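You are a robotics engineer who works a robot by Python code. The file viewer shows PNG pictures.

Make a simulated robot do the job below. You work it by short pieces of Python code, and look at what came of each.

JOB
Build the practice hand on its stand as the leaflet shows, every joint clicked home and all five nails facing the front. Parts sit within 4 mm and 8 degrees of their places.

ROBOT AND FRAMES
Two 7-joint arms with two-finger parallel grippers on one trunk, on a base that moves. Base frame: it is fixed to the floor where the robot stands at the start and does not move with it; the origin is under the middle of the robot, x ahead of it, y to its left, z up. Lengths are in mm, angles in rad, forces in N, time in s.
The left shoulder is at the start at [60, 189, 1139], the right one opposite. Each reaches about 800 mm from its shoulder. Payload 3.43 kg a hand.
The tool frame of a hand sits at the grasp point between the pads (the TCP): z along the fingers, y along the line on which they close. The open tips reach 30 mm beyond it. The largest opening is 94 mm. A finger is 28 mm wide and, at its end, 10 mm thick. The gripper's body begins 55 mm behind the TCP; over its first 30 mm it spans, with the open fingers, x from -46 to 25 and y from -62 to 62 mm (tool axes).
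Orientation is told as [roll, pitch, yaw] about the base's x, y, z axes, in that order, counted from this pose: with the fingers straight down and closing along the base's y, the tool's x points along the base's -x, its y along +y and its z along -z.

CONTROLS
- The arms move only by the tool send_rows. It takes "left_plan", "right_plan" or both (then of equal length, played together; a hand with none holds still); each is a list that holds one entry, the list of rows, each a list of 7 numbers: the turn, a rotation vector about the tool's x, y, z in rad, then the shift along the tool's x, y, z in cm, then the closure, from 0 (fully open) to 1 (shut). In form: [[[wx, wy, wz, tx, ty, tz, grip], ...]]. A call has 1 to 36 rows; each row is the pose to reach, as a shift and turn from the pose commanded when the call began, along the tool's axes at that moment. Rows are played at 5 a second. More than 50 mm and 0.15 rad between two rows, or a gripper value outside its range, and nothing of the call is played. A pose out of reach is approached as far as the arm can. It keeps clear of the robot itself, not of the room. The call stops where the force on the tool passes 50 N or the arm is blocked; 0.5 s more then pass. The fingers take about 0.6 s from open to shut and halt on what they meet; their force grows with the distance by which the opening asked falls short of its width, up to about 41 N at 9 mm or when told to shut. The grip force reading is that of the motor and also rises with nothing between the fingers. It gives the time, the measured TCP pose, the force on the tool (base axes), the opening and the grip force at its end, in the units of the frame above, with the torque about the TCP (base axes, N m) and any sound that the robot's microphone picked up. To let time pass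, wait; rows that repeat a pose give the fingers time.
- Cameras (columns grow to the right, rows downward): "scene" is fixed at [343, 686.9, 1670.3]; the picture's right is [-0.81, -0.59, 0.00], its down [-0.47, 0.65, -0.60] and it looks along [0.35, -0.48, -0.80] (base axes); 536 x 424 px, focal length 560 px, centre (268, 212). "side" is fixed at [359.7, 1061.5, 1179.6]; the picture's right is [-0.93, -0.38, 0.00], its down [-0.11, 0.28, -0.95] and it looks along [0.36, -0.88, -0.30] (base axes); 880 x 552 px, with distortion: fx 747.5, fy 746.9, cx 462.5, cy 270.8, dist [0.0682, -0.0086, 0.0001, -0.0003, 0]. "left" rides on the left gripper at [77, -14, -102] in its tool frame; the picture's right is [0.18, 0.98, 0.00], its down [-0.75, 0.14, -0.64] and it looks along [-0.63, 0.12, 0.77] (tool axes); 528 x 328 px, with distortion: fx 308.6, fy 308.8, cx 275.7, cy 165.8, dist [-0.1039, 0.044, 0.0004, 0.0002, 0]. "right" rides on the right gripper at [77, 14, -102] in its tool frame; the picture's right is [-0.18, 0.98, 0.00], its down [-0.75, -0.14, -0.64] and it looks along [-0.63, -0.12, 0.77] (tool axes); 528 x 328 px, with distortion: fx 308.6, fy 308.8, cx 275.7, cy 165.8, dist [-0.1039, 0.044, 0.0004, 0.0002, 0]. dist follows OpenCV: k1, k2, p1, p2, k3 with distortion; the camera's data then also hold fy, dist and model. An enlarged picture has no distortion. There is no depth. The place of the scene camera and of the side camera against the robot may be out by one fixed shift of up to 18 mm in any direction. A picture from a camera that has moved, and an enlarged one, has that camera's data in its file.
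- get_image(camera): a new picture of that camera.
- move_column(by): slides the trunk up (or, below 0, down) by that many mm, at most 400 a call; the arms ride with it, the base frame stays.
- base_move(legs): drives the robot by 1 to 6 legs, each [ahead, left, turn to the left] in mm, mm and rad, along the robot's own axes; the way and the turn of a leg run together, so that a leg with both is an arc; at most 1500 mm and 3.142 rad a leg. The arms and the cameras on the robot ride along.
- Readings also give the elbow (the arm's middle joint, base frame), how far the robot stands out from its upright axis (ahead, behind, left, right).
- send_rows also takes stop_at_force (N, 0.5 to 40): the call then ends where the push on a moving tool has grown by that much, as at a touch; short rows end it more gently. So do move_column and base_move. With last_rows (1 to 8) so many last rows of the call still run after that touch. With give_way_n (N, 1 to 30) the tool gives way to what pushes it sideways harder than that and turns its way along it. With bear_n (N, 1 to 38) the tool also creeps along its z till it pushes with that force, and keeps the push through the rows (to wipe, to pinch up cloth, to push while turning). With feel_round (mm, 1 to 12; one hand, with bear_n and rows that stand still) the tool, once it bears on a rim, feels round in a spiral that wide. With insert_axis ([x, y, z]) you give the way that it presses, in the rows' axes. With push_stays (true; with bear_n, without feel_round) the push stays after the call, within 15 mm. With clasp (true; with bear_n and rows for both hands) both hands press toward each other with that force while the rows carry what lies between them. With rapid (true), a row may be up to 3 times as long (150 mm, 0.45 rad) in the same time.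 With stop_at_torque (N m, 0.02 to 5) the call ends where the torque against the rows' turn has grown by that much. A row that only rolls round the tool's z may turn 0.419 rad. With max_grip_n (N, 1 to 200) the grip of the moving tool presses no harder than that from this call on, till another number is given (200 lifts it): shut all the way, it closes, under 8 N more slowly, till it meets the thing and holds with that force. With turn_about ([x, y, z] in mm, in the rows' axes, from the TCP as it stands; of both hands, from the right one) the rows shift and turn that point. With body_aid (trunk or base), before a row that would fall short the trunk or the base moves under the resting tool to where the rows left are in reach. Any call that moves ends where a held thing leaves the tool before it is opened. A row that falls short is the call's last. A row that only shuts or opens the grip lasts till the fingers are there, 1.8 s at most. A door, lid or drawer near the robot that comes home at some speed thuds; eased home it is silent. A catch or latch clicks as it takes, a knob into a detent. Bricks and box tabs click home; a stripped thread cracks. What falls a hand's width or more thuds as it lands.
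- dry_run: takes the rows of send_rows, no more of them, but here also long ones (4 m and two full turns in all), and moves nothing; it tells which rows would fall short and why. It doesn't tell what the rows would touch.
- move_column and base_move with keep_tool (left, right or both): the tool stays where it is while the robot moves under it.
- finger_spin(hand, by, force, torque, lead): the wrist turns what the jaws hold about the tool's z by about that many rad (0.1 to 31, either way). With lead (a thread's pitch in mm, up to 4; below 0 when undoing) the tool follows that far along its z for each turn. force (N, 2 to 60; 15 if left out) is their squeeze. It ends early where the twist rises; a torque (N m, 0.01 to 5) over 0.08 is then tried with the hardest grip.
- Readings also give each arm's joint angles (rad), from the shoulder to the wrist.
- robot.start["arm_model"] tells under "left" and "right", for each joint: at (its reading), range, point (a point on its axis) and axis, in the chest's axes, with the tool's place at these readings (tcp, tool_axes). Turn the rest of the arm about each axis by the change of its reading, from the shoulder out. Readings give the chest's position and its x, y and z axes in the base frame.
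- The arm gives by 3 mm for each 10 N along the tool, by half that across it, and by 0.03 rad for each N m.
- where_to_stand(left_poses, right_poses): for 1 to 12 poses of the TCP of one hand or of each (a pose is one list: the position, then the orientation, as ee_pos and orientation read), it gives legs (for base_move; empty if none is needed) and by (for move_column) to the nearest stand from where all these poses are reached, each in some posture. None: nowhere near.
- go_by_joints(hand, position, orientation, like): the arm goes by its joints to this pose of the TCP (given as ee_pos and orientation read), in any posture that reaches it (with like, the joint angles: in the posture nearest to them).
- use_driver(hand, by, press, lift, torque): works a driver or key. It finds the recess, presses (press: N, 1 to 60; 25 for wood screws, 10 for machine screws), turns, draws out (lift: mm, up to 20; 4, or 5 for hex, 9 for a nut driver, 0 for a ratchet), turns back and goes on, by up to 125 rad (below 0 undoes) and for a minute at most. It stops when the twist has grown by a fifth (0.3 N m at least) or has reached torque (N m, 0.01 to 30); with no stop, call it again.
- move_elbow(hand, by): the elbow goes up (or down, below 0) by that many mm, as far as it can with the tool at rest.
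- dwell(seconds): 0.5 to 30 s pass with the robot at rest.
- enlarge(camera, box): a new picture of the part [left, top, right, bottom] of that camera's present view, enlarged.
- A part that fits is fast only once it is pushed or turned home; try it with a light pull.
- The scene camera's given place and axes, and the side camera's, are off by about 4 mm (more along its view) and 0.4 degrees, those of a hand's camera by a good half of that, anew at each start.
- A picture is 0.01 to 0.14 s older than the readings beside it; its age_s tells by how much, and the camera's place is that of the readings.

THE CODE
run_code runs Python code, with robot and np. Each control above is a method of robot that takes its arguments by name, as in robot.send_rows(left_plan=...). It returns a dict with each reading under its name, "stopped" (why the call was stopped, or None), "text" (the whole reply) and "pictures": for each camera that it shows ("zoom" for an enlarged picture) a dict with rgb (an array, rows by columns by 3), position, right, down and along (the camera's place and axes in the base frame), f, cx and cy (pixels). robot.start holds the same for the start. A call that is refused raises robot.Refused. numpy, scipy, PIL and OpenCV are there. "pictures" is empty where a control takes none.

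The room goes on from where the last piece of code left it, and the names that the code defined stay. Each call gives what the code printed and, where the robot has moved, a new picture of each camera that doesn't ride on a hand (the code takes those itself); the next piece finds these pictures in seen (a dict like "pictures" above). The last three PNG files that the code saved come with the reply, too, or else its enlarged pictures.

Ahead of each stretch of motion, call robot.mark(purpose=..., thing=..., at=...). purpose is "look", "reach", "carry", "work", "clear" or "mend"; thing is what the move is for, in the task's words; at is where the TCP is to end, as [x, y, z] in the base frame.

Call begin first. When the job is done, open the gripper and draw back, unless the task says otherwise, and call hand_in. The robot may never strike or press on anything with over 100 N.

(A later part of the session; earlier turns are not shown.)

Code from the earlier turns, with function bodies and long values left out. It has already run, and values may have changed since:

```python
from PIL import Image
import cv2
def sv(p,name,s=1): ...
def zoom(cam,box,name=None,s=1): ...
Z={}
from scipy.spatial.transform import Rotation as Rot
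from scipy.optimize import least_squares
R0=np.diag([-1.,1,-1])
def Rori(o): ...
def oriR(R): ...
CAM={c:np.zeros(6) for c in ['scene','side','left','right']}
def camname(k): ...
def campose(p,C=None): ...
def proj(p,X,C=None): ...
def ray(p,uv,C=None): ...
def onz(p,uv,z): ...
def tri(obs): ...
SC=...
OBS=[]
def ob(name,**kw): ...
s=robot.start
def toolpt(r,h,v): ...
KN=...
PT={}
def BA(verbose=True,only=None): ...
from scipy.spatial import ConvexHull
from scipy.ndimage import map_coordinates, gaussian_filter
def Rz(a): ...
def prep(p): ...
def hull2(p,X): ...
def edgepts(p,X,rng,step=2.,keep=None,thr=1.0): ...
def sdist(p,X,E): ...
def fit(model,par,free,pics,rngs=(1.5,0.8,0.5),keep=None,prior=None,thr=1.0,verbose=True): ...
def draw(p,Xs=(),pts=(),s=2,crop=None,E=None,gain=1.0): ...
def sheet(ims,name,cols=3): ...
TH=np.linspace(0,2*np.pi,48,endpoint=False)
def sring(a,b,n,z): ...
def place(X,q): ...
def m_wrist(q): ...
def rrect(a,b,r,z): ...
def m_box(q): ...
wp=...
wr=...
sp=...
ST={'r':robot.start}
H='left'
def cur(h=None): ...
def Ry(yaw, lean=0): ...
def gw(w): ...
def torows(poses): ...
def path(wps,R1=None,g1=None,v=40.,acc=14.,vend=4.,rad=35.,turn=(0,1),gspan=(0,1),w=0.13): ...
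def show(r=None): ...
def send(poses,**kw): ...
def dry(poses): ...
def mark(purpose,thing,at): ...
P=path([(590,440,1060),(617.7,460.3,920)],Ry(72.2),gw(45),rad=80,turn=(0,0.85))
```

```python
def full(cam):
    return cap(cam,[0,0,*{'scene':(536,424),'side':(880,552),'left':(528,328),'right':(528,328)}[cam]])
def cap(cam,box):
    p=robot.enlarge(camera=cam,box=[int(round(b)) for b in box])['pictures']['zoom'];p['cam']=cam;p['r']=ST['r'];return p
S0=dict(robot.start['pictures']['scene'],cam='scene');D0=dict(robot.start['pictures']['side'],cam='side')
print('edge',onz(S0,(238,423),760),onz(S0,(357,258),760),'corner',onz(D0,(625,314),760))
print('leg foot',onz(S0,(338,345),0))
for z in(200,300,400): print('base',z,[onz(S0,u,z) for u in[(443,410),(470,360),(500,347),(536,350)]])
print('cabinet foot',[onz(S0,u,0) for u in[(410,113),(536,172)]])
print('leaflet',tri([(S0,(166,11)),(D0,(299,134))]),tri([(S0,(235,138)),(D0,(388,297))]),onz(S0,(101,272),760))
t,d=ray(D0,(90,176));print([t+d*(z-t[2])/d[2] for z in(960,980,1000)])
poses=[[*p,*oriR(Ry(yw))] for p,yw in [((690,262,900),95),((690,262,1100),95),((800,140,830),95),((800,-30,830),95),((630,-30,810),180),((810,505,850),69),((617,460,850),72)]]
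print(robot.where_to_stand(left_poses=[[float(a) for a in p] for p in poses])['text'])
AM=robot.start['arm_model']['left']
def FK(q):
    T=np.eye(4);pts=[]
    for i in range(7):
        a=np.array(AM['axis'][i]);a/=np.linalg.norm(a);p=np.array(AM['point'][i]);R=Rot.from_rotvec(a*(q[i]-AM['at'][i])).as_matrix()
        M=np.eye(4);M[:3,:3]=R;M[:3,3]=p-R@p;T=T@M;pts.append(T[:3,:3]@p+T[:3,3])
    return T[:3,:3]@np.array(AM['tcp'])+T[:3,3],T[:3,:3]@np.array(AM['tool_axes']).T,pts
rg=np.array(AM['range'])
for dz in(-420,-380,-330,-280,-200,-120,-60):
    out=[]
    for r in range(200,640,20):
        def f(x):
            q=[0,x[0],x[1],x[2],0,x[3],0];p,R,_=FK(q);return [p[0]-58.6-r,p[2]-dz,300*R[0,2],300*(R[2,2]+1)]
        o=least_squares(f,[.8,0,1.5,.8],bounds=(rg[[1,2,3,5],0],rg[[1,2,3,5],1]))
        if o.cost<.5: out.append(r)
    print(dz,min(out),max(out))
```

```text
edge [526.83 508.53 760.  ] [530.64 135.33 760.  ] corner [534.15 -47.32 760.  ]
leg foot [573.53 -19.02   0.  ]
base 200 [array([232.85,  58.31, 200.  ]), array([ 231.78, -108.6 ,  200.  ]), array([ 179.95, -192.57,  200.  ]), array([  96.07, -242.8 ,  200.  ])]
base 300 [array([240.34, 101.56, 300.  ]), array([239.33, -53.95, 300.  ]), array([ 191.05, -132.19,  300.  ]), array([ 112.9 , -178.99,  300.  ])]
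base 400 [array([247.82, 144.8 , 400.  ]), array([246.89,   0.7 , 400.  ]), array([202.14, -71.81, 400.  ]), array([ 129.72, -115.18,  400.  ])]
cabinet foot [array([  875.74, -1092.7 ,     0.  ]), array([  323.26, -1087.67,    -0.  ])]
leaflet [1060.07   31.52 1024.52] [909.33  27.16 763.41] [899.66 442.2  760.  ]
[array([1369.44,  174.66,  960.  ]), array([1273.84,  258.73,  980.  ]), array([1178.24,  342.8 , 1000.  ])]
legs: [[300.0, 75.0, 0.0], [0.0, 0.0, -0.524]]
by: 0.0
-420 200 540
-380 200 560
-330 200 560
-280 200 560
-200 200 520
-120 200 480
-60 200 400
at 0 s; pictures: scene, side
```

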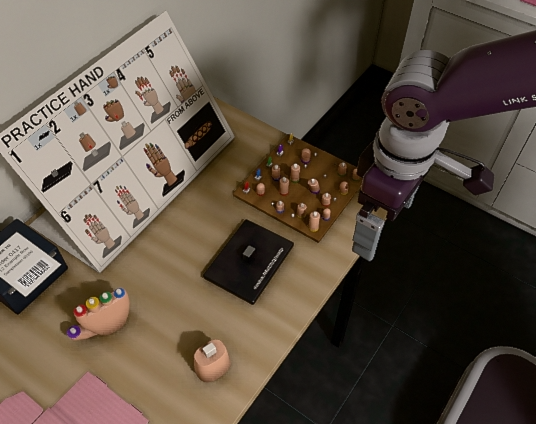

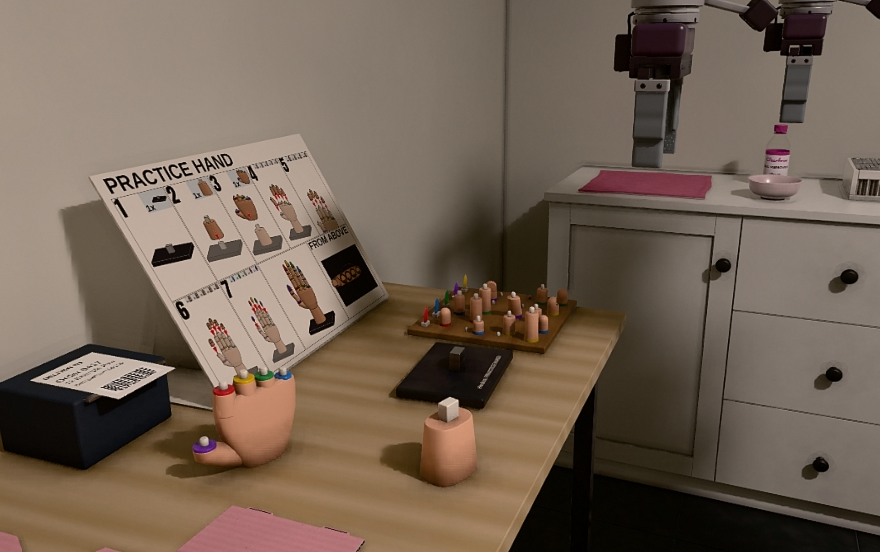

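```python
mark('reach','wrist',(742,84,1152))
r=robot.move_column(by=75);ST['r']=r;show()
r=robot.base_move(legs=[[181,152,-0.524]]);ST['r']=r;print(r['text'])
p=robot.get_image(camera='left')['pictures']['left'];sv(p,'a.png',2)
```

```text
t 1.5 pos [468.2, 250.8, 1153.1] ori [0.   0.23 0.  ] F [-0.7, 0.9, -0.9] T [0.0, -0.01, 0.01] w 94.0 gf 0.0 stop None
time: 3.8
left_ee_pos: [742.2, 87.5, 1151.5]
left_orientation: [0.002, 0.002, -0.512]
left_wrist_force: [-0.5, -0.5, -0.2]
left_torque: [-0.01, -0.02, 0.0]
left_gripper_width: 94.0
left_finger_force: 0.1
left_joint angles: [0.152, 0.466, -0.033, 1.745, 0.0, 0.963, -0.152]
left_elbow: [514.6, 172.4, 1487.3]
right_ee_pos: [457.7, -151.4, 1164.0]
right_orientation: [0.0, 0.005, -0.514]
right_wrist_force: [-0.5, 0.3, 0.3]
right_torque: [-0.01, 0.03, 0.01]
right_gripper_width: 94.0
right_finger_force: 0.0
right_joint angles: [-0.316, 0.012, 0.161, 2.121, 0.0, 0.85, 0.316]
right_elbow: [233.7, -104.4, 1522.5]
trunk travel left (down, up): [-786.0, 204.0]
robot x, y, heading: [210.4, 96.7, -0.517]
stands out: [515.0, 263.0, 314.0, 271.0]
chest position: [214.5, 98.4, 1213.7]
chest axes: [[0.871, -0.4913, -0.0022], [0.4913, 0.871, -0.0009], [0.0024, -0.0003, 1.0]]
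at 4 s; pictures: scene, side, a.png
```

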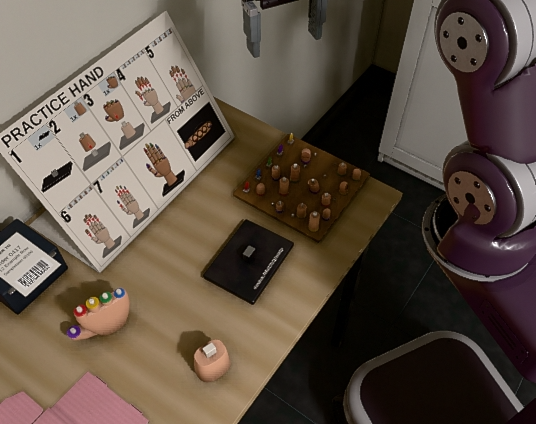

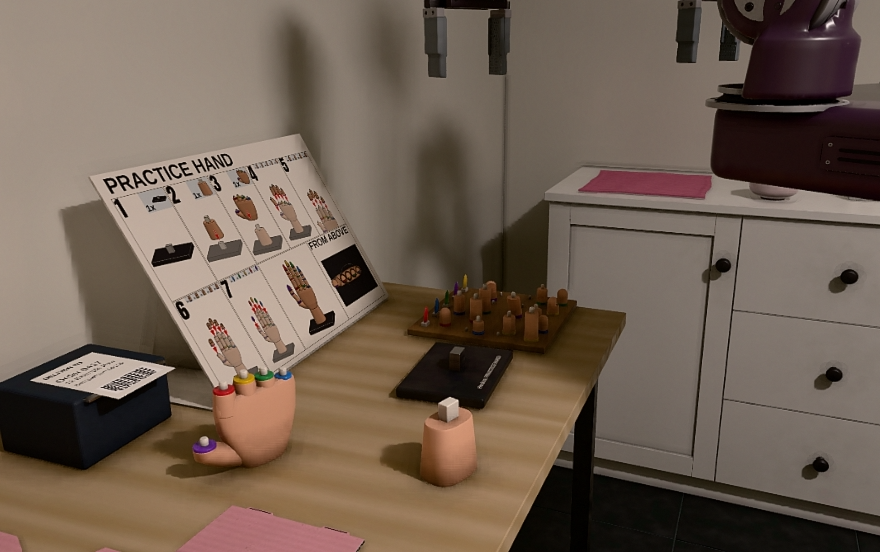

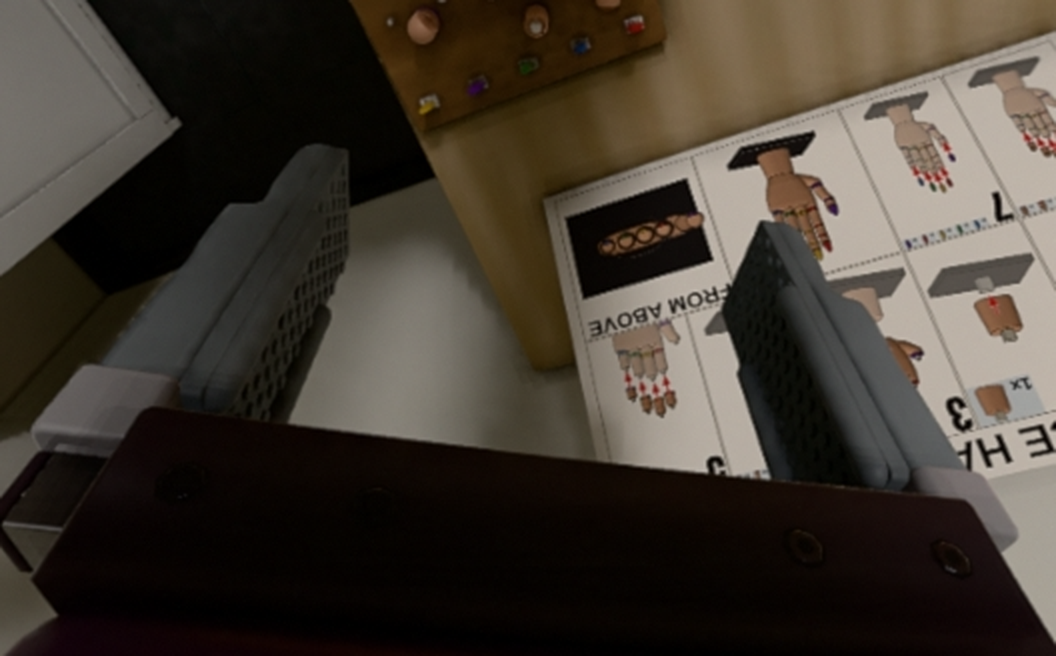

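```python
Z['L_nails']=cap('left',[190,0,340,70]);sv(Z['L_nails'],'a.png',2.5);SC['L_nails']=2.5
p=cap('left',[275,80,365,155]);Image.fromarray(np.clip(p['rgb'][::-1,::-1]*1.6,0,255).astype(np.uint8)).resize((1320,820),Image.LANCZOS).save('b.png')
Z['side_grip2']=cap('side',[400,0,547,92]);Z['scene_grip2']=cap('scene',[235,0,335,79]);SC['side_grip2']=1;SC['scene_grip2']=1
sheet([draw(Z[k],pts=[toolpt(ST['r'],'left',(a,b,30)) for a in(-14,14) for b in(-47,47,-57,57)],s=1.3,gain=1.8) for k in('side_grip2','scene_grip2')],'c.png')
print(Z['L_nails']['position'],toolpt(ST['r'],'left',(77,-14,-102)))
```

```text
[ 670.5  113.2 1254.3] [ 668.29  112.74 1253.63]
at 4 s; pictures: a.png, b.png
```

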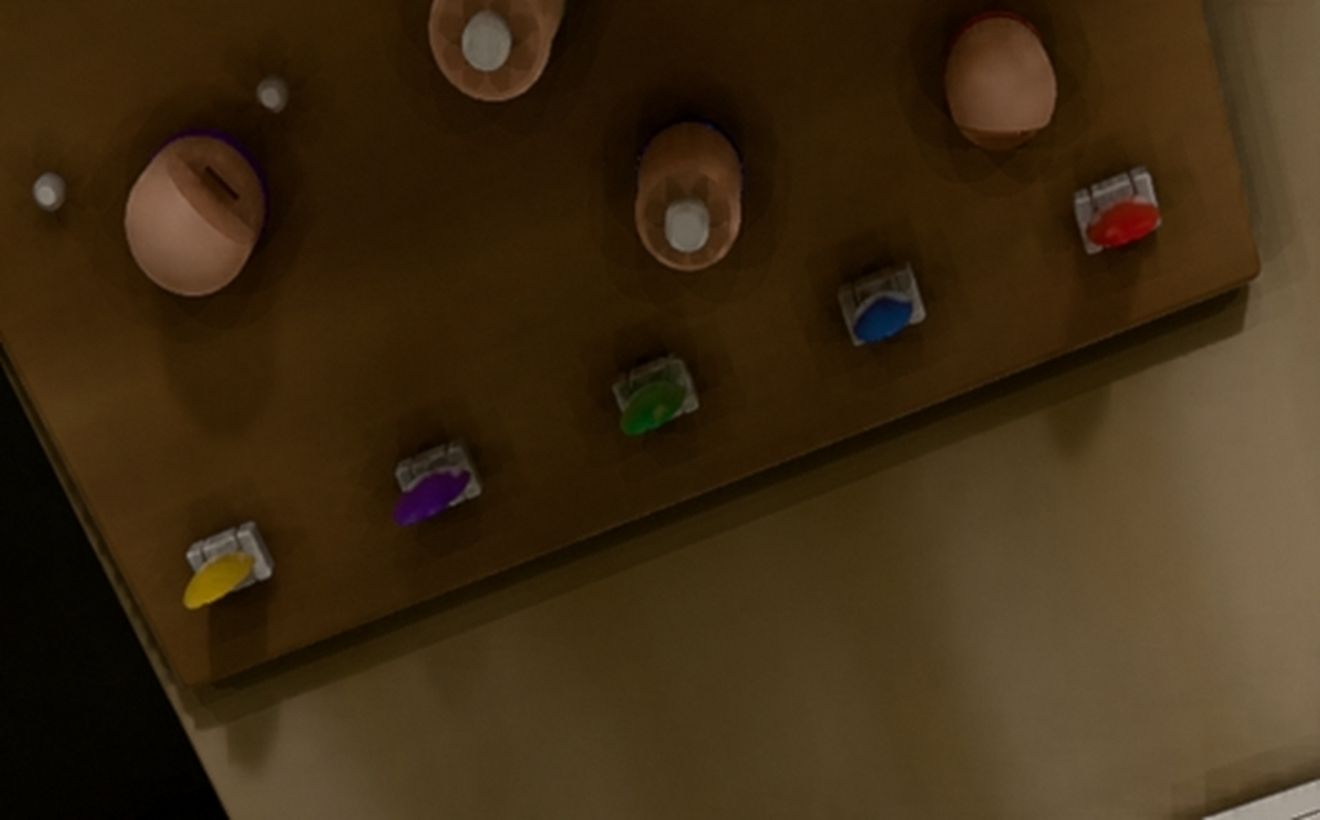

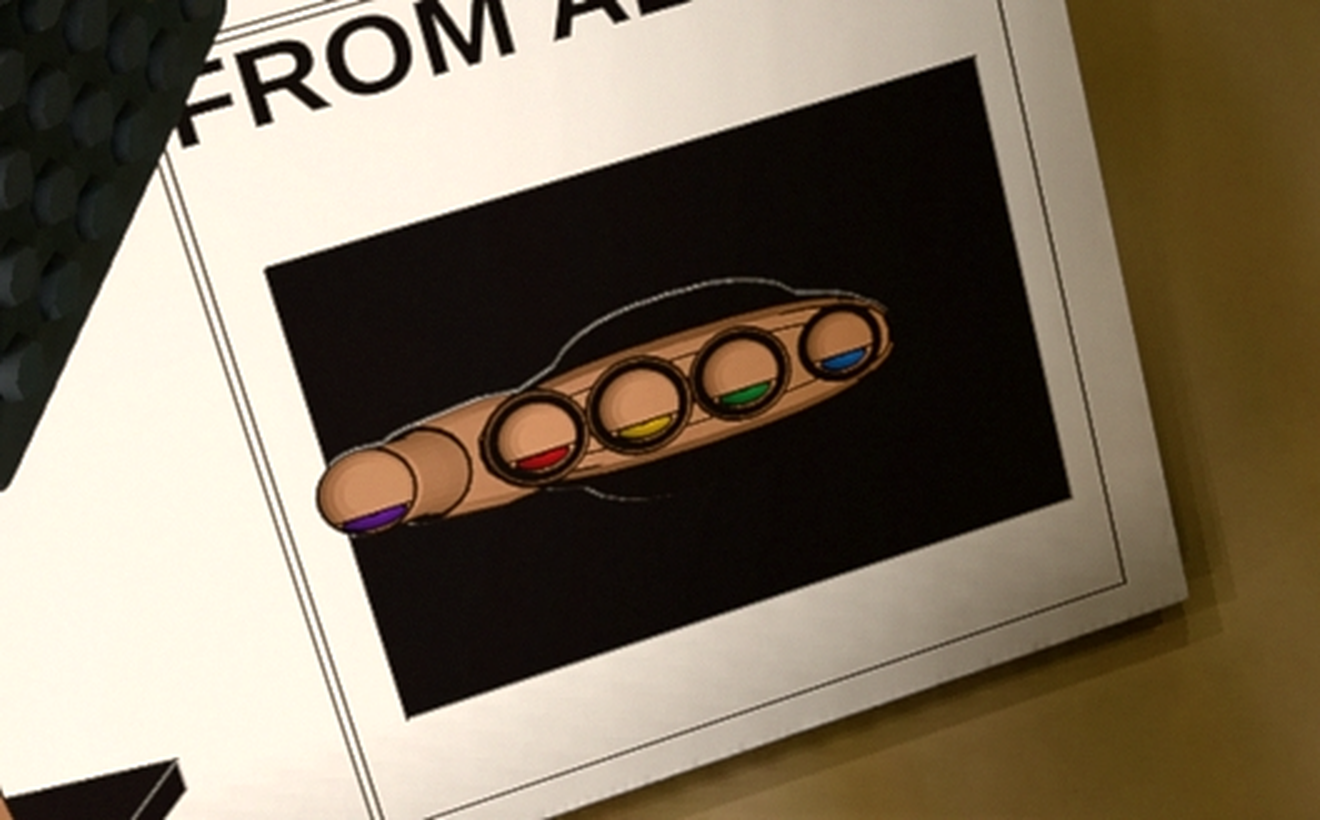

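```python
r=robot.get_image(camera='left');print(r.keys());print(r['text']);p=r['pictures']['left'];print(p['position'],p['right'],p['down'],p['along'])
r=robot.enlarge(camera='left',box=[190,0,340,70]);print(r.keys());print(r['text']);p=r['pictures']['zoom'];print({k:repr(v) for k,v in p.items() if k!='rgb'})
p=robot.start['pictures']['left'];Rt=Rori(robot.start['left_orientation'])
print(Rt.T@(p['position']-np.array(robot.start['left_ee_pos'])),Rt.T@np.stack([p['right'],p['down'],p['along']],1)*100)
sheet([draw(Z[k],pts=[toolpt(ST['r'],'left',(a,b,30)) for a in(-14,14) for b in(-47,47,-57,57)],s=1,gain=1.8) for k in('side_grip2','scene_grip2')],'c.png')
```

```text
dict_keys(['stopped', 'text', 'taken', 'pictures'])
taken
[ 670.5  113.2 1254.3] [0.32 0.95 0.  ] [ 0.73 -0.25  0.64] [ 0.6  -0.21 -0.77]
dict_keys(['stopped', 'text', '3.40 times; it has an f, cx and cy of its own', 'pictures'])
3.40 times; it has an f, cx and cy of its own
{'position': 'array([ 670.5,  113.2, 1254.3])', 'right': 'array([0.32, 0.95, 0.  ])', 'down': 'array([ 0.73, -0.25,  0.64])', 'along': 'array([ 0.6 , -0.21, -0.77])', 'f': '1050.2', 'cx': '302.0', 'cy': '620.8', 'age_s': '0.023'}
[  77.41  -15.7  -102.19] [[ 18.31 -75.25 -63.26]
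 [ 98.31  14.03  11.77]
 [  0.01 -64.34  76.55]]
at 4 s; pictures: c.png
```

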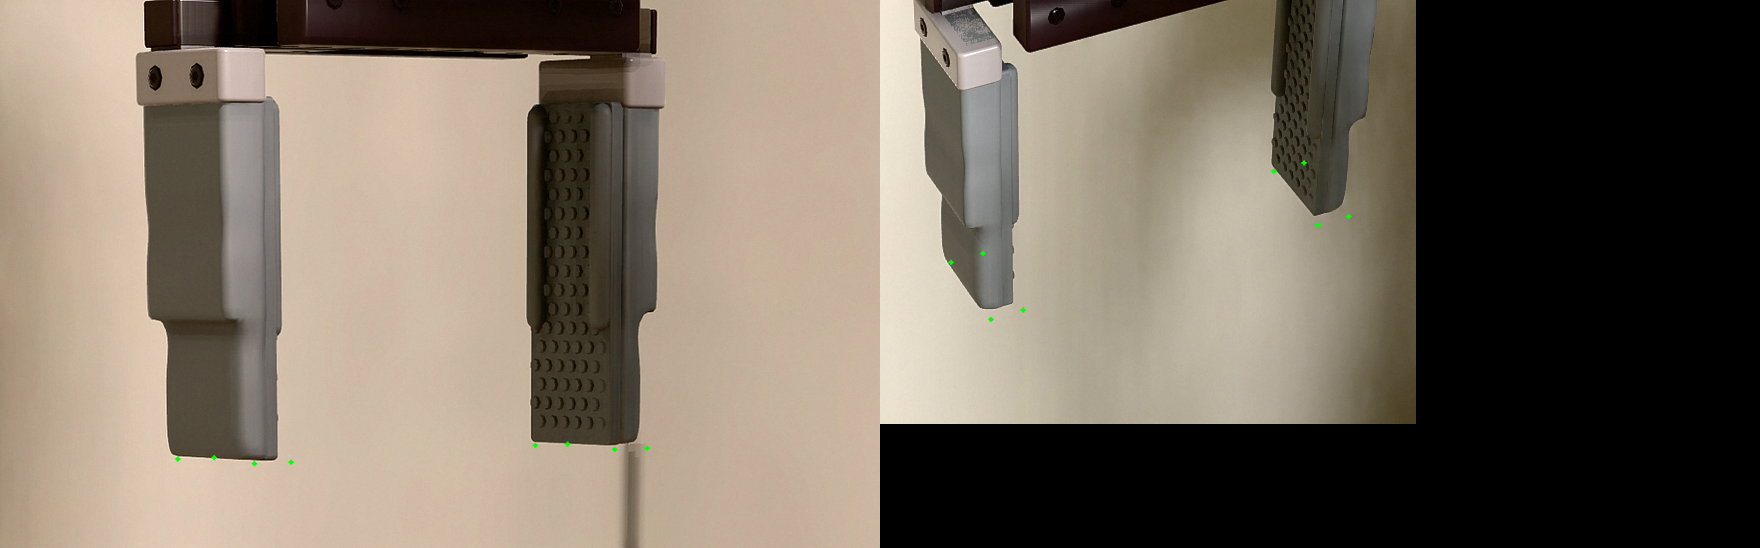

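```python
np.set_printoptions(precision=2,suppress=True,linewidth=170)
def camcheck(p=None):
    if p is None: p=robot.get_image(camera='left')['pictures']['left']
    t,Rt=cur('left');Rc=np.stack([p['right'],p['down'],p['along']],1)
    print('cam in tool',Rt.T@(p['position']-t),np.degrees(Rot.from_matrix(Rt.T@Rc@RC0.T).as_rotvec()))
p=robot.start['pictures']['left'];RC0=Rori(robot.start['left_orientation']).T@np.stack([p['right'],p['down'],p['along']],1)
camcheck()
r=robot.dwell(seconds=0.5);ST['r']=r;print(r['text']);camcheck()
P=path([(650,400,1040),(617.7,460.3,920)],Ry(72.2),gw(45),rad=90,turn=(0,0.9));print(len(P));dry(P)
for p,yw in [((690,262,900),95),((690,262,1110),95),((800,140,830),95),((800,-35,810),95),((800,-35,900),95),((630,-30,810),180),((630,-30,810),0),((630,-30,810),-90),((810,505,850),69),((810,505,950),69)]:
    print(p,yw,end=' ');dry([(np.array(p),Ry(yw),0.5)])
```

```text
cam in tool [  75.3   -12.52 -102.67] [0.13 0.22 0.05]
time: 4.3
left_ee_pos: [741.8, 88.2, 1152.0]
left_orientation: [0.004, 0.0, -0.512]
left_wrist_force: [-1.1, 0.5, -0.1]
left_mean force: [0.0, -0.02, 0.2]
left_torque: [0.02, 0.0, 0.0]
left_gripper_width: 94.0
left_finger_force: 0.1
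left_joint angles: [0.152, 0.466, -0.033, 1.745, 0.0, 0.963, -0.152]
left_elbow: [514.6, 172.4, 1487.3]
right_ee_pos: [456.5, -151.8, 1164.1]
right_orientation: [0.001, 0.003, -0.514]
right_wrist_force: [0.3, -0.3, 0.2]
right_mean force: [0.13, -0.37, -0.21]
right_torque: [0.02, 0.01, -0.03]
right_gripper_width: 94.0
right_finger_force: 0.1
right_joint angles: [-0.316, 0.014, 0.161, 2.119, 0.0, 0.848, 0.316]
right_elbow: [233.7, -104.4, 1522.5]
trunk travel left (down, up): [-786.0, 204.0]
robot x, y, heading: [210.4, 96.6, -0.517]
stands out: [514.0, 263.0, 314.0, 271.0]
chest position: [213.9, 99.7, 1213.4]
chest axes: [[0.871, -0.4912, -0.0015], [0.4912, 0.871, -0.0005], [0.0015, -0.0003, 1.0]]
cam in tool [  76.1   -13.79 -102.96] [ 0.29  0.29 -0.04]
19
every row is in reach
(690, 262, 900) 95 every row is in reach
(690, 262, 1110) 95 every row is in reach
(800, 140, 830) 95 every row is in reach
(800, -35, 810) 95 every row is in reach
(800, -35, 900) 95 every row is in reach
(630, -30, 810) 180 every row is in reach
(630, -30, 810) 0 every row is in reach
(630, -30, 810) -90 every row is in reach
(810, 505, 850) 69 every row is in reach
(810, 505, 950) 69 every row is in reach
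at 4 s; pictures: scene, side
```

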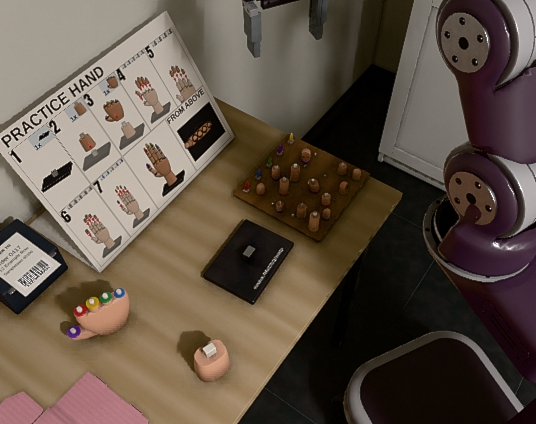

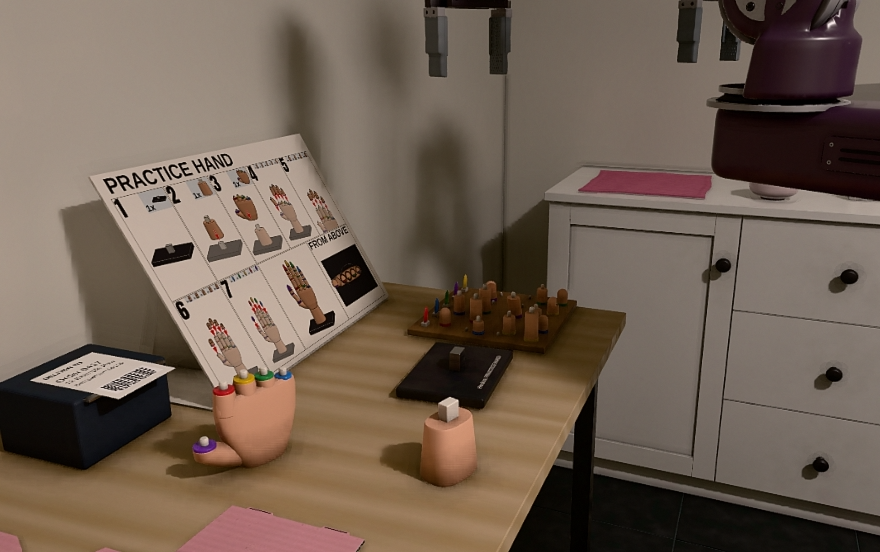

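```python
def campic():
    p=robot.get_image(camera='left')['pictures']['left'];p['cam']='left';return p
p=campic();print(p['position'],p['right']*100,p['down']*100, Z['L_nails']['right']*100)
LOG=[(robot.start,robot.start['pictures']['left']),(ST['r'],p)]
mark('reach','wrist',(617.7,460.3,849))
P=path([(650,400,1040),(617.7,460.3,905)],Ry(72.2),gw(40),rad=90,turn=(0,0.9))
send(P)
p=campic();LOG.append((ST['r'],p));camcheck(p);sv(p,'a.png',2);print(p['position'])
```

```text
[ 668.5  113.1 1254.9] [32.14 94.69 -0.02] [ 72.81 -24.7   63.94] [32.29 94.65  0.06]
t 9.0 pos [616.1, 459.6, 907.4] ori [-0.11  0.06 72.19] F [-1.1, 0.0, -0.5] T [0.0, -0.02, 0.0] w 39.9 gf 0.1 stop None
    ["left joints allow a turn about the tool's z of: [3.491, -2.443]"]
cam in tool [  78.09  -14.75 -101.59] [ 0.02  0.3  -0.17]
[ 606.1  380.9 1009.1]
at 9 s; pictures: scene, side, a.png
```

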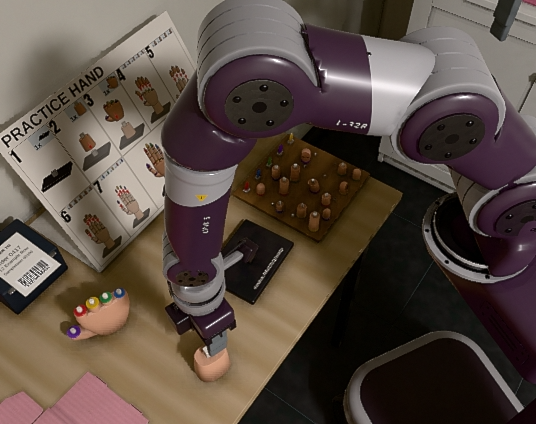

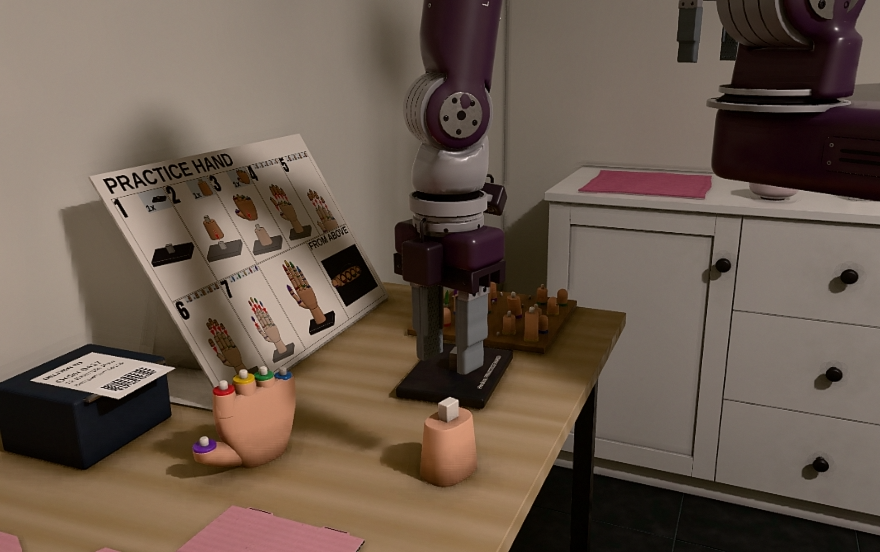

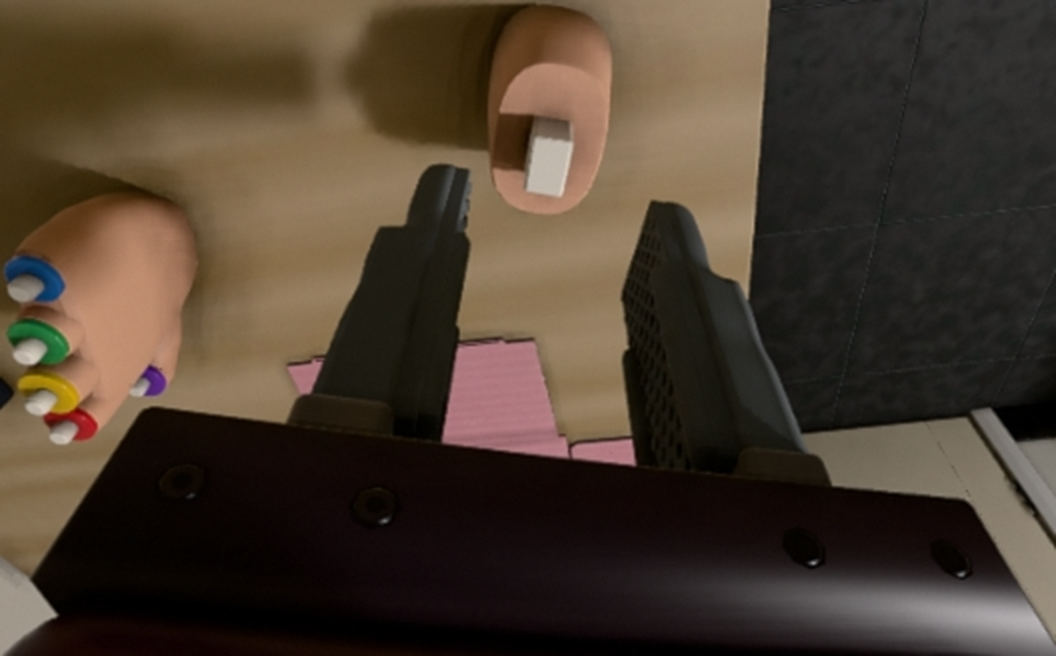

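```python
SZ={'scene':(536,424),'side':(880,552),'left':(528,328),'right':(528,328)}
FULL={'scene':S0,'side':D0}
def around(cam,X,half,base=None):
    """enlarged picture about world point X, half-height in mm"""
    b=base or FULL.get(cam) or campic()
    t,R=campose(b);q=(np.array(X,float)-t)@R;x,y=q[0]/q[2],q[1]/q[2];r2=x*x+y*y
    k=b.get('dist',np.zeros(5));d=1+k[0]*r2+k[1]*r2*r2
    u,v=b['cx']+b['f']*x*d,b['cy']+b['f']*y*d;W,Hh=SZ[cam]
    h=min(max(half*b['f']/q[2],Hh/12),Hh/2);w=h*W/Hh
    u=np.clip(u,w,W-w);v=np.clip(v,h,Hh-h)
    return cap(cam,[u-w,v-h,u+w,v+h])
Z['side_h1']=around('side',(617,460,860),50);Z['scene_h1']=around('scene',(617,460,860),50)
Z['L_h1w']=cap('left',[195,0,375,112]);Z['L_h1p']=cap('left',[0,110,170,230]);Z['L_h1f']=cap('left',[180,70,380,195])
sheet([draw(Z['side_h1'],s=1),draw(Z['scene_h1'],s=1.3)],'a.png')
sv(Z['L_h1w'],'b.png',2.5);sv(Z['L_h1p'],'c.png',2.5)
for k in('L_h1w','L_h1p','L_h1f'):SC[k]=2.5
```

```text
at 9 s; pictures: a.png, b.png, c.png
```

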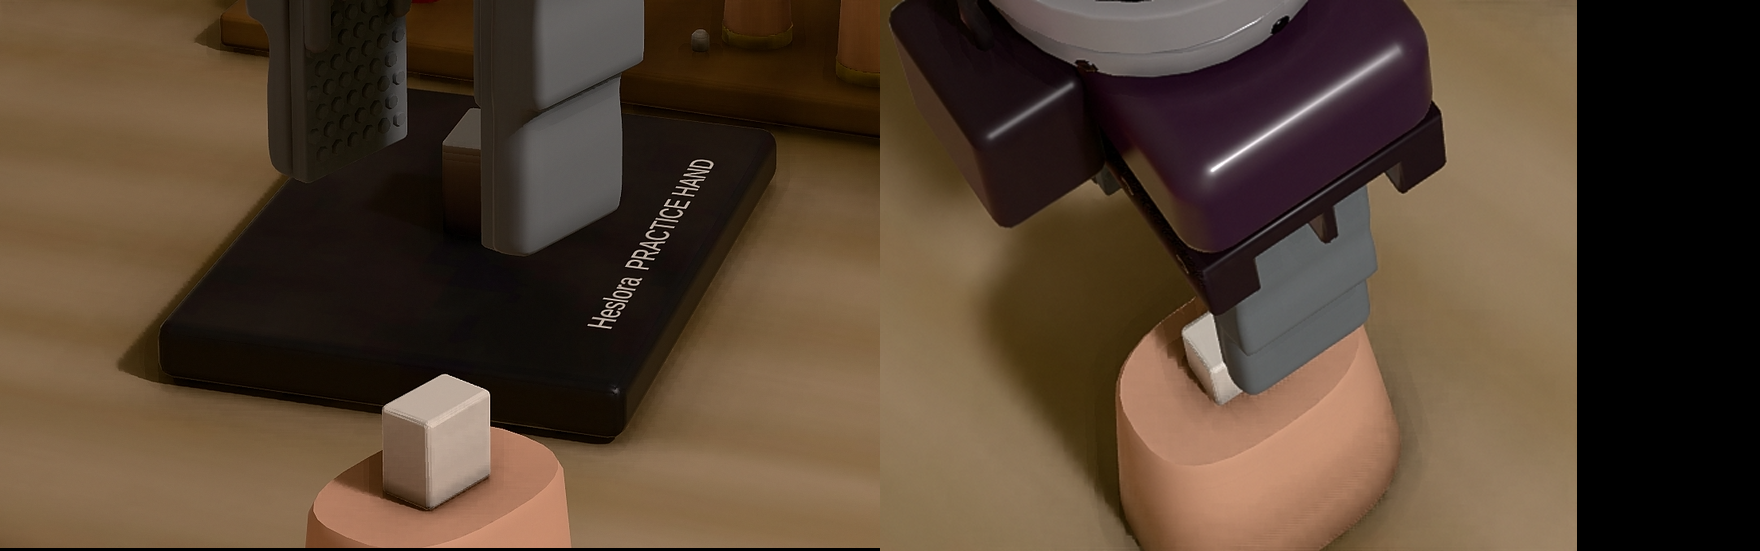

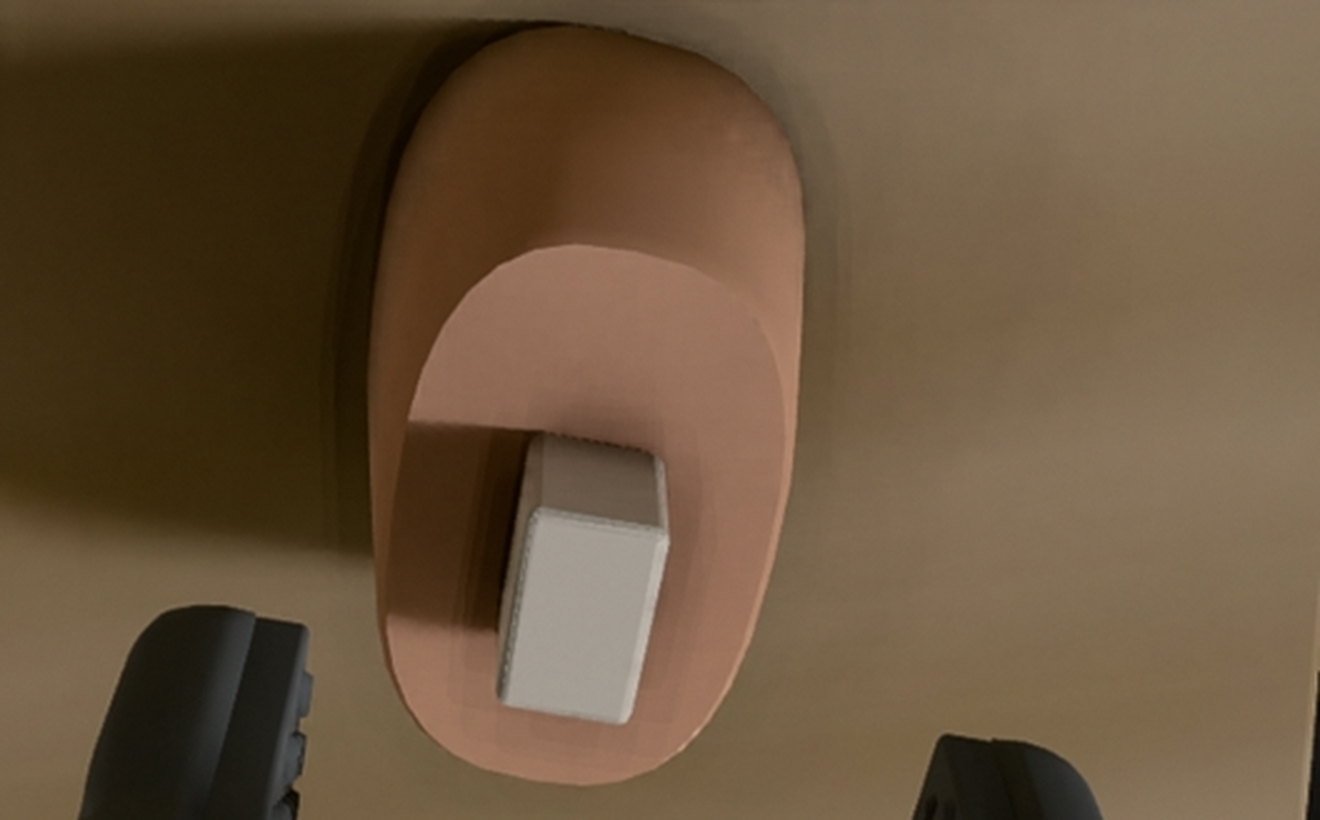

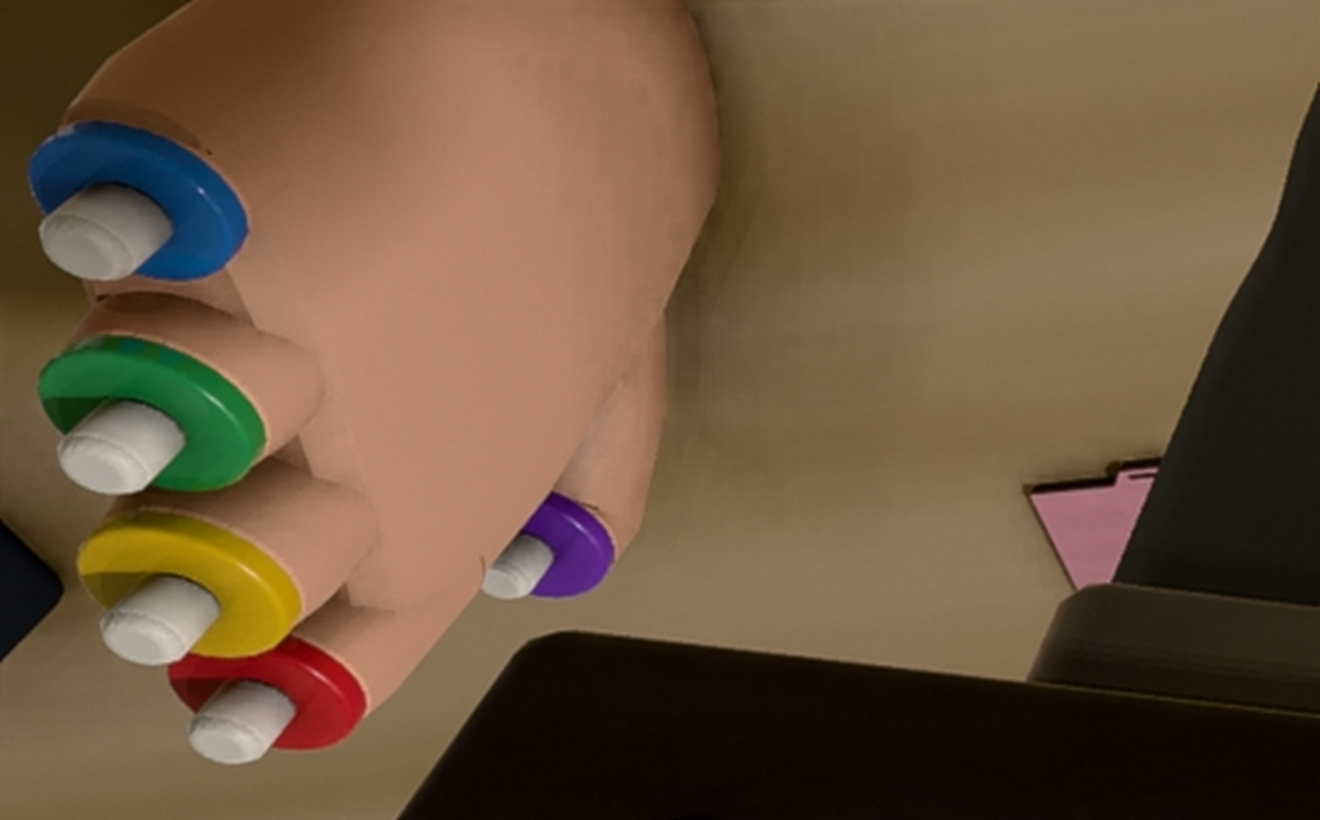

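```python
def crop(p,uv,r=20,size=320,gain=1.8,label=''):
    x0,y0=int(round(uv[0]))-r,int(round(uv[1]))-r
    im=np.asarray(Image.fromarray(np.asarray(p['rgb']).astype(np.uint8)).crop((x0,y0,x0+2*r,y0+2*r))).astype(np.float32)
    im=(255*(np.clip(im*gain,0,255)/255)**0.8).astype(np.uint8);s=size/(2*r)
    im=cv2.resize(im,(size,size),interpolation=cv2.INTER_CUBIC)
    c=(np.array(uv)-[x0,y0])*s
    for dx,dy in((1,0),(0,1),(-1,0),(0,-1)): cv2.line(im,(int(c[0]+dx*6),int(c[1]+dy*6)),(int(c[0]+dx*22),int(c[1]+dy*22)),(0,255,0),1)
    cv2.putText(im,label,(4,14),0,.45,(255,255,0),1);return im
GF=[('side_h1',(307,181),-1,-1),('side_h1',(407,137),1,-1),('side_h1',(482,244),-1,1),
('side_grip2',(277,459),1,1),('side_grip2',(532,441),-1,-1),('side_grip2',(610,444),1,-1),
('scene_grip2',(133,303),1,1),('scene_grip2',(434,215),1,-1),('scene_grip2',(392,165),-1,-1),
('L_h1w',(307/2.5,626/2.5),1,-1),('L_h1w',(943/2.5,735/2.5),1,1),('L_tray',(990/2.5,110/2.5),1,-1),('side_grip',(433/1.5,716/1.5),1,-1)]
sheet([crop(Z[k],uv,label=f'{i} {k} {a} {b}') for i,(k,uv,a,b) in enumerate(GF)],'a.png',5)
sv(Z['L_h1f'],'b.png',2.5)
```

```text
at 9 s; pictures: a.png, b.png
```

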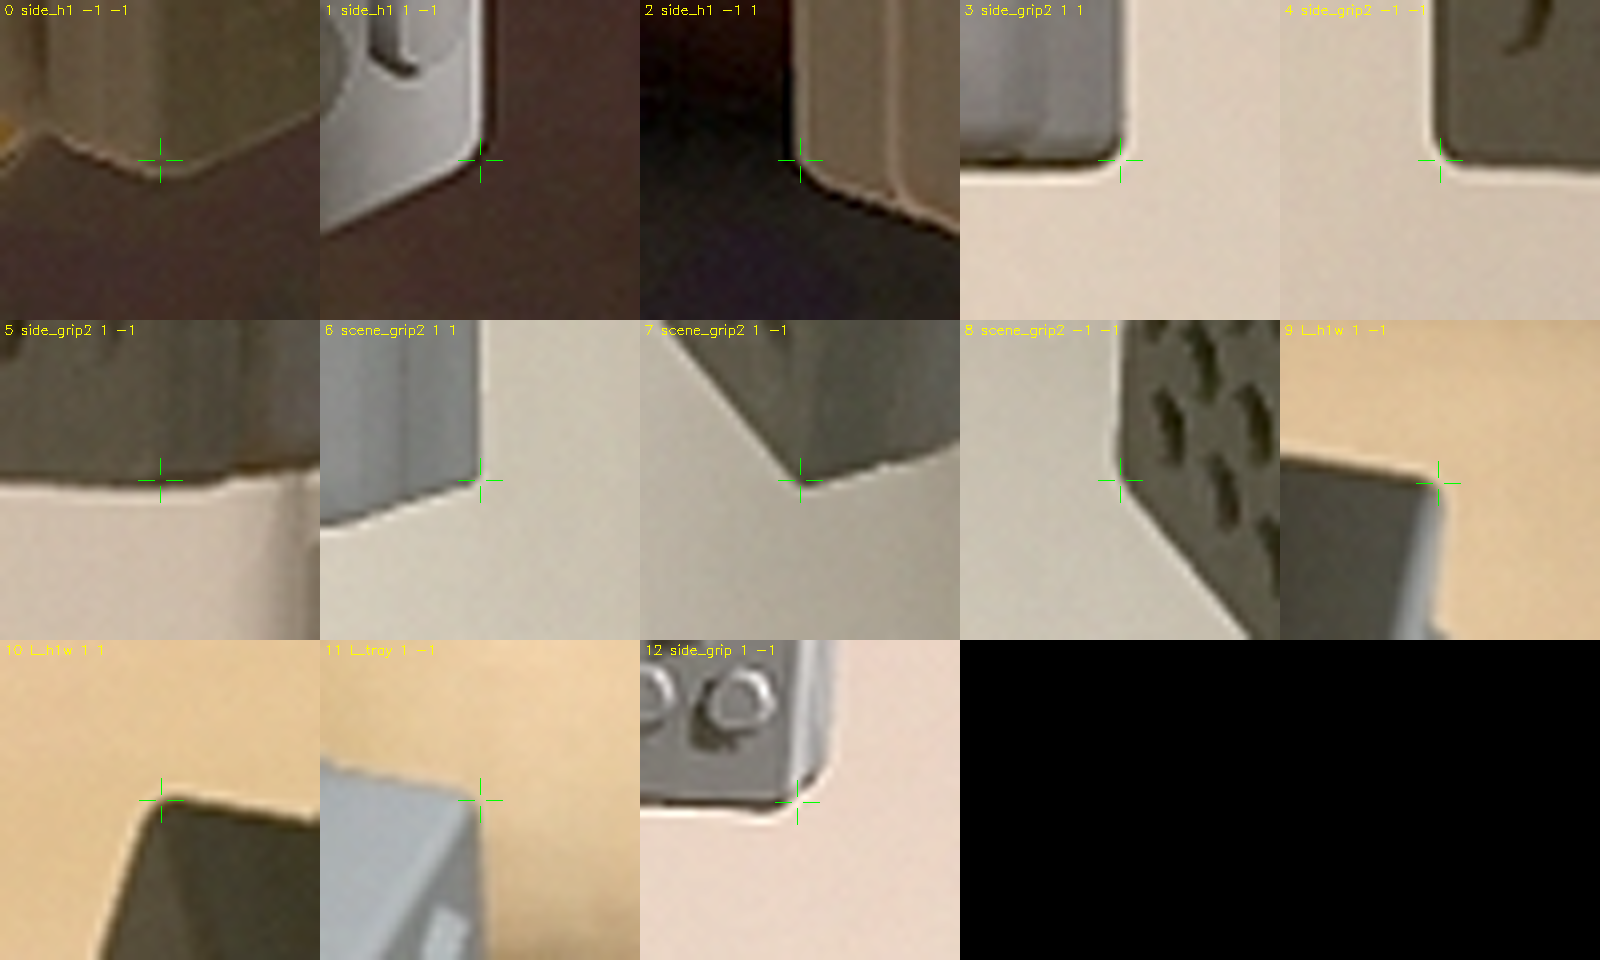

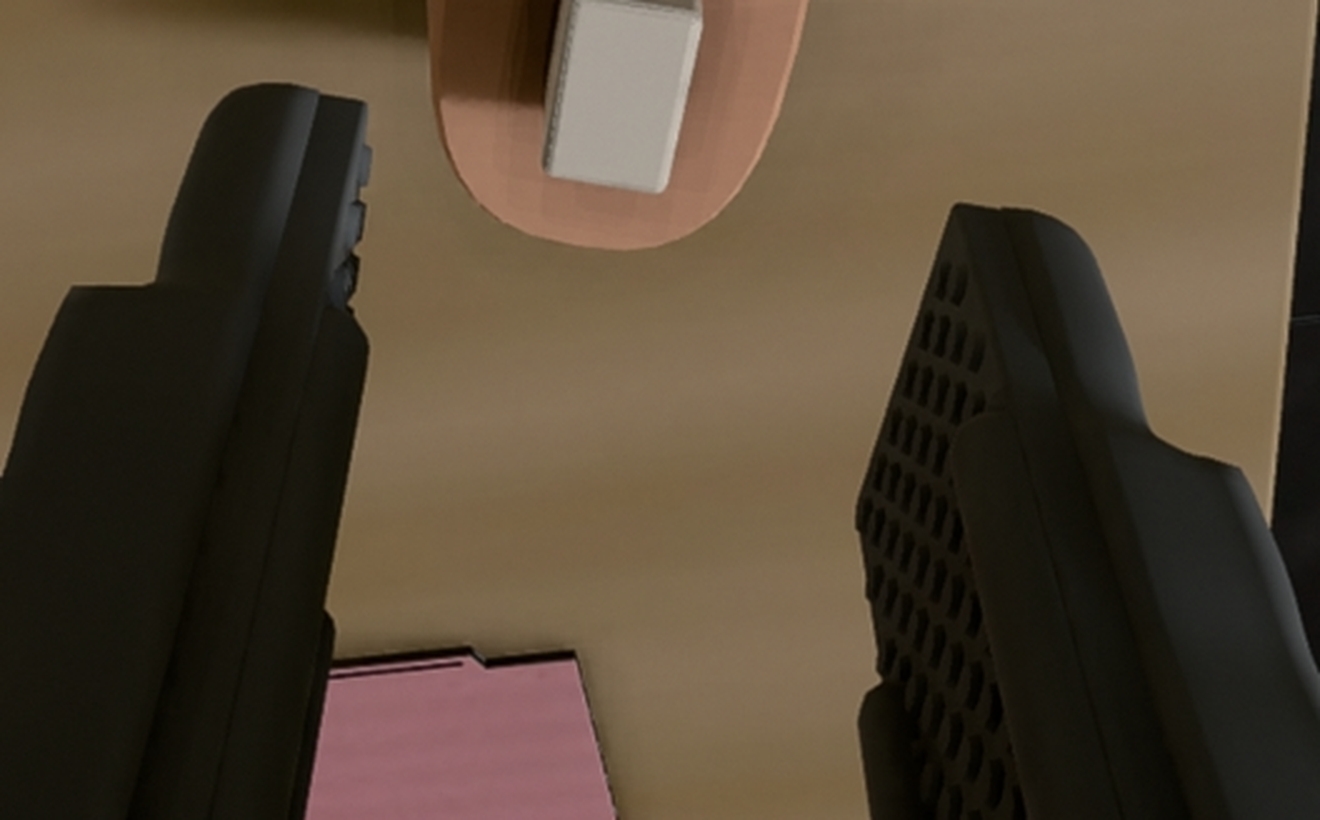

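```python
T32=np.linspace(0,2*np.pi,32,endpoint=False)
def ring(r,z,x=0,y=0): return np.c_[x+r*np.cos(T32),y+r*np.sin(T32),np.full(32,z)]
def m_peg(q): return np.r_[ring(q['r'],q['z1']-q['h']),ring(q['r'],q['z1']-q['c']),ring(q['r']-q['c'],q['z1'])]+[q['x'],q['y'],0]
LM={}
vis={}
for n,k,uv in OBS: vis.setdefault(n,[]).append(k)
for n in PT:
    if n[0] in 'ekmp' and n!='post':
        r0,h0={'e':(2.5,6),'k':(4,8),'p':(3.5,8),'m':(3,8)}[n[0]]
        pics=[Z[k] for k in vis[n] if k.startswith('s')]
        if len(pics)<2: continue
        print(n,end=' ')
        LM[n]=(m_peg,fit(m_peg,dict(x=PT[n][0],y=PT[n][1],z1=PT[n][2]+h0/2,r=r0,h=h0,c=1.),['x','y','z1','r','h','c'],pics,rngs=(1,.6,.4),prior={'c':.5}))
LM['wp']=(m_box,wp);LM['sp']=(m_box,sp)
```

```text
e1 {'x': 728.8, 'y': 133.97, 'z1': 775.38, 'r': 2.44, 'h': 4.68, 'c': 1.22} [(62, 0.02), (17, 0.35)]
e2 {'x': 680.71, 'y': 132.79, 'z1': 775.52, 'r': 2.41, 'h': 4.8, 'c': 1.22} [(62, 0.02), (62, 0.03), (23, 0.18)]
e4 {'x': 684.06, 'y': 9.62, 'z1': 775.58, 'r': 2.51, 'h': 4.7, 'c': 1.32} [(56, 0.04), (18, 0.14)]
e5 {'x': 685.13, 'y': -31.66, 'z1': 775.51, 'r': 2.42, 'h': 5.13, 'c': 1.13} [(56, 0.02), (19, 0.07)]
e6 {'x': 732.08, 'y': 10.82, 'z1': 775.5, 'r': 2.44, 'h': 4.74, 'c': 1.22} [(57, 0.02), (57, 0.03), (22, 0.13)]
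e7 {'x': 733.15, 'y': -30.16, 'z1': 775.51, 'r': 2.45, 'h': 4.69, 'c': 1.18} [(55, 0.03), (55, 0.02), (22, 0.15)]
kB {'x': 797.98, 'y': 474.15, 'z1': 847.52, 'r': 3.95, 'h': 8.34, 'c': 2.74} [(92, 0.04), (36, 0.07)]
kG {'x': 805.94, 'y': 494.74, 'z1': 853.96, 'r': 3.98, 'h': 6.79, 'c': 1.03} [(89, 0.05), (37, 0.04)]
kP {'x': 830.45, 'y': 559.45, 'z1': 804.12, 'r': 4.0, 'h': 6.91, 'c': 1.18} [(102, 0.03), (37, 0.07)]
kR {'x': 821.65, 'y': 536.02, 'z1': 853.9, 'r': 4.01, 'h': 6.69, 'c': 0.89} [(98, 0.05), (38, 0.06)]
kY {'x': 813.78, 'y': 515.35, 'z1': 858.09, 'r': 3.98, 'h': 6.88, 'c': 1.23} [(92, 0.04), (37, 0.06)]
mB {'x': 710.56, 'y': 134.03, 'z1': 795.61, 'r': 2.81, 'h': 7.26, 'c': 1.2} [(84, 0.03), (84, 0.02), (26, 0.27)]
mG {'x': 661.08, 'y': -20.01, 'z1': 801.69, 'r': 2.84, 'h': 7.29, 'c': 1.18} [(77, 0.03), (25, 0.09)]
mR {'x': 645.88, 'y': 66.54, 'z1': 799.7, 'r': 2.84, 'h': 6.88, 'c': 1.21} [(73, 0.02), (28, 0.17)]
mY {'x': 669.35, 'y': 119.11, 'z1': 803.63, 'r': 2.85, 'h': 7.3, 'c': 1.21} [(85, 0.02), (84, 0.02), (30, 0.34)]
pB {'x': 765.66, 'y': 70.43, 'z1': 806.62, 'r': 3.41, 'h': 7.32, 'c': 1.21} [(86, 0.02), (32, 0.12)]
pG {'x': 731.13, 'y': 51.67, 'z1': 815.66, 'r': 3.42, 'h': 7.32, 'c': 1.24} [(86, 0.04), (88, 0.02), (32, 0.17)]
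pP {'x': 682.79, 'y': 61.25, 'z1': 811.62, 'r': 3.43, 'h': 7.29, 'c': 1.21} [(88, 0.03), (88, 0.03), (32, 0.22)]
pR {'x': 730.0, 'y': 92.79, 'z1': 813.62, 'r': 3.44, 'h': 7.32, 'c': 1.22} [(89, 0.02), (31, 0.15)]
pY {'x': 633.0, 'y': 130.54, 'z1': 818.43, 'r': 3.4, 'h': 7.32, 'c': 1.21} [(96, 0.02), (33, 0.26)]
at 9 s; pictures: none, as the robot has not moved
```

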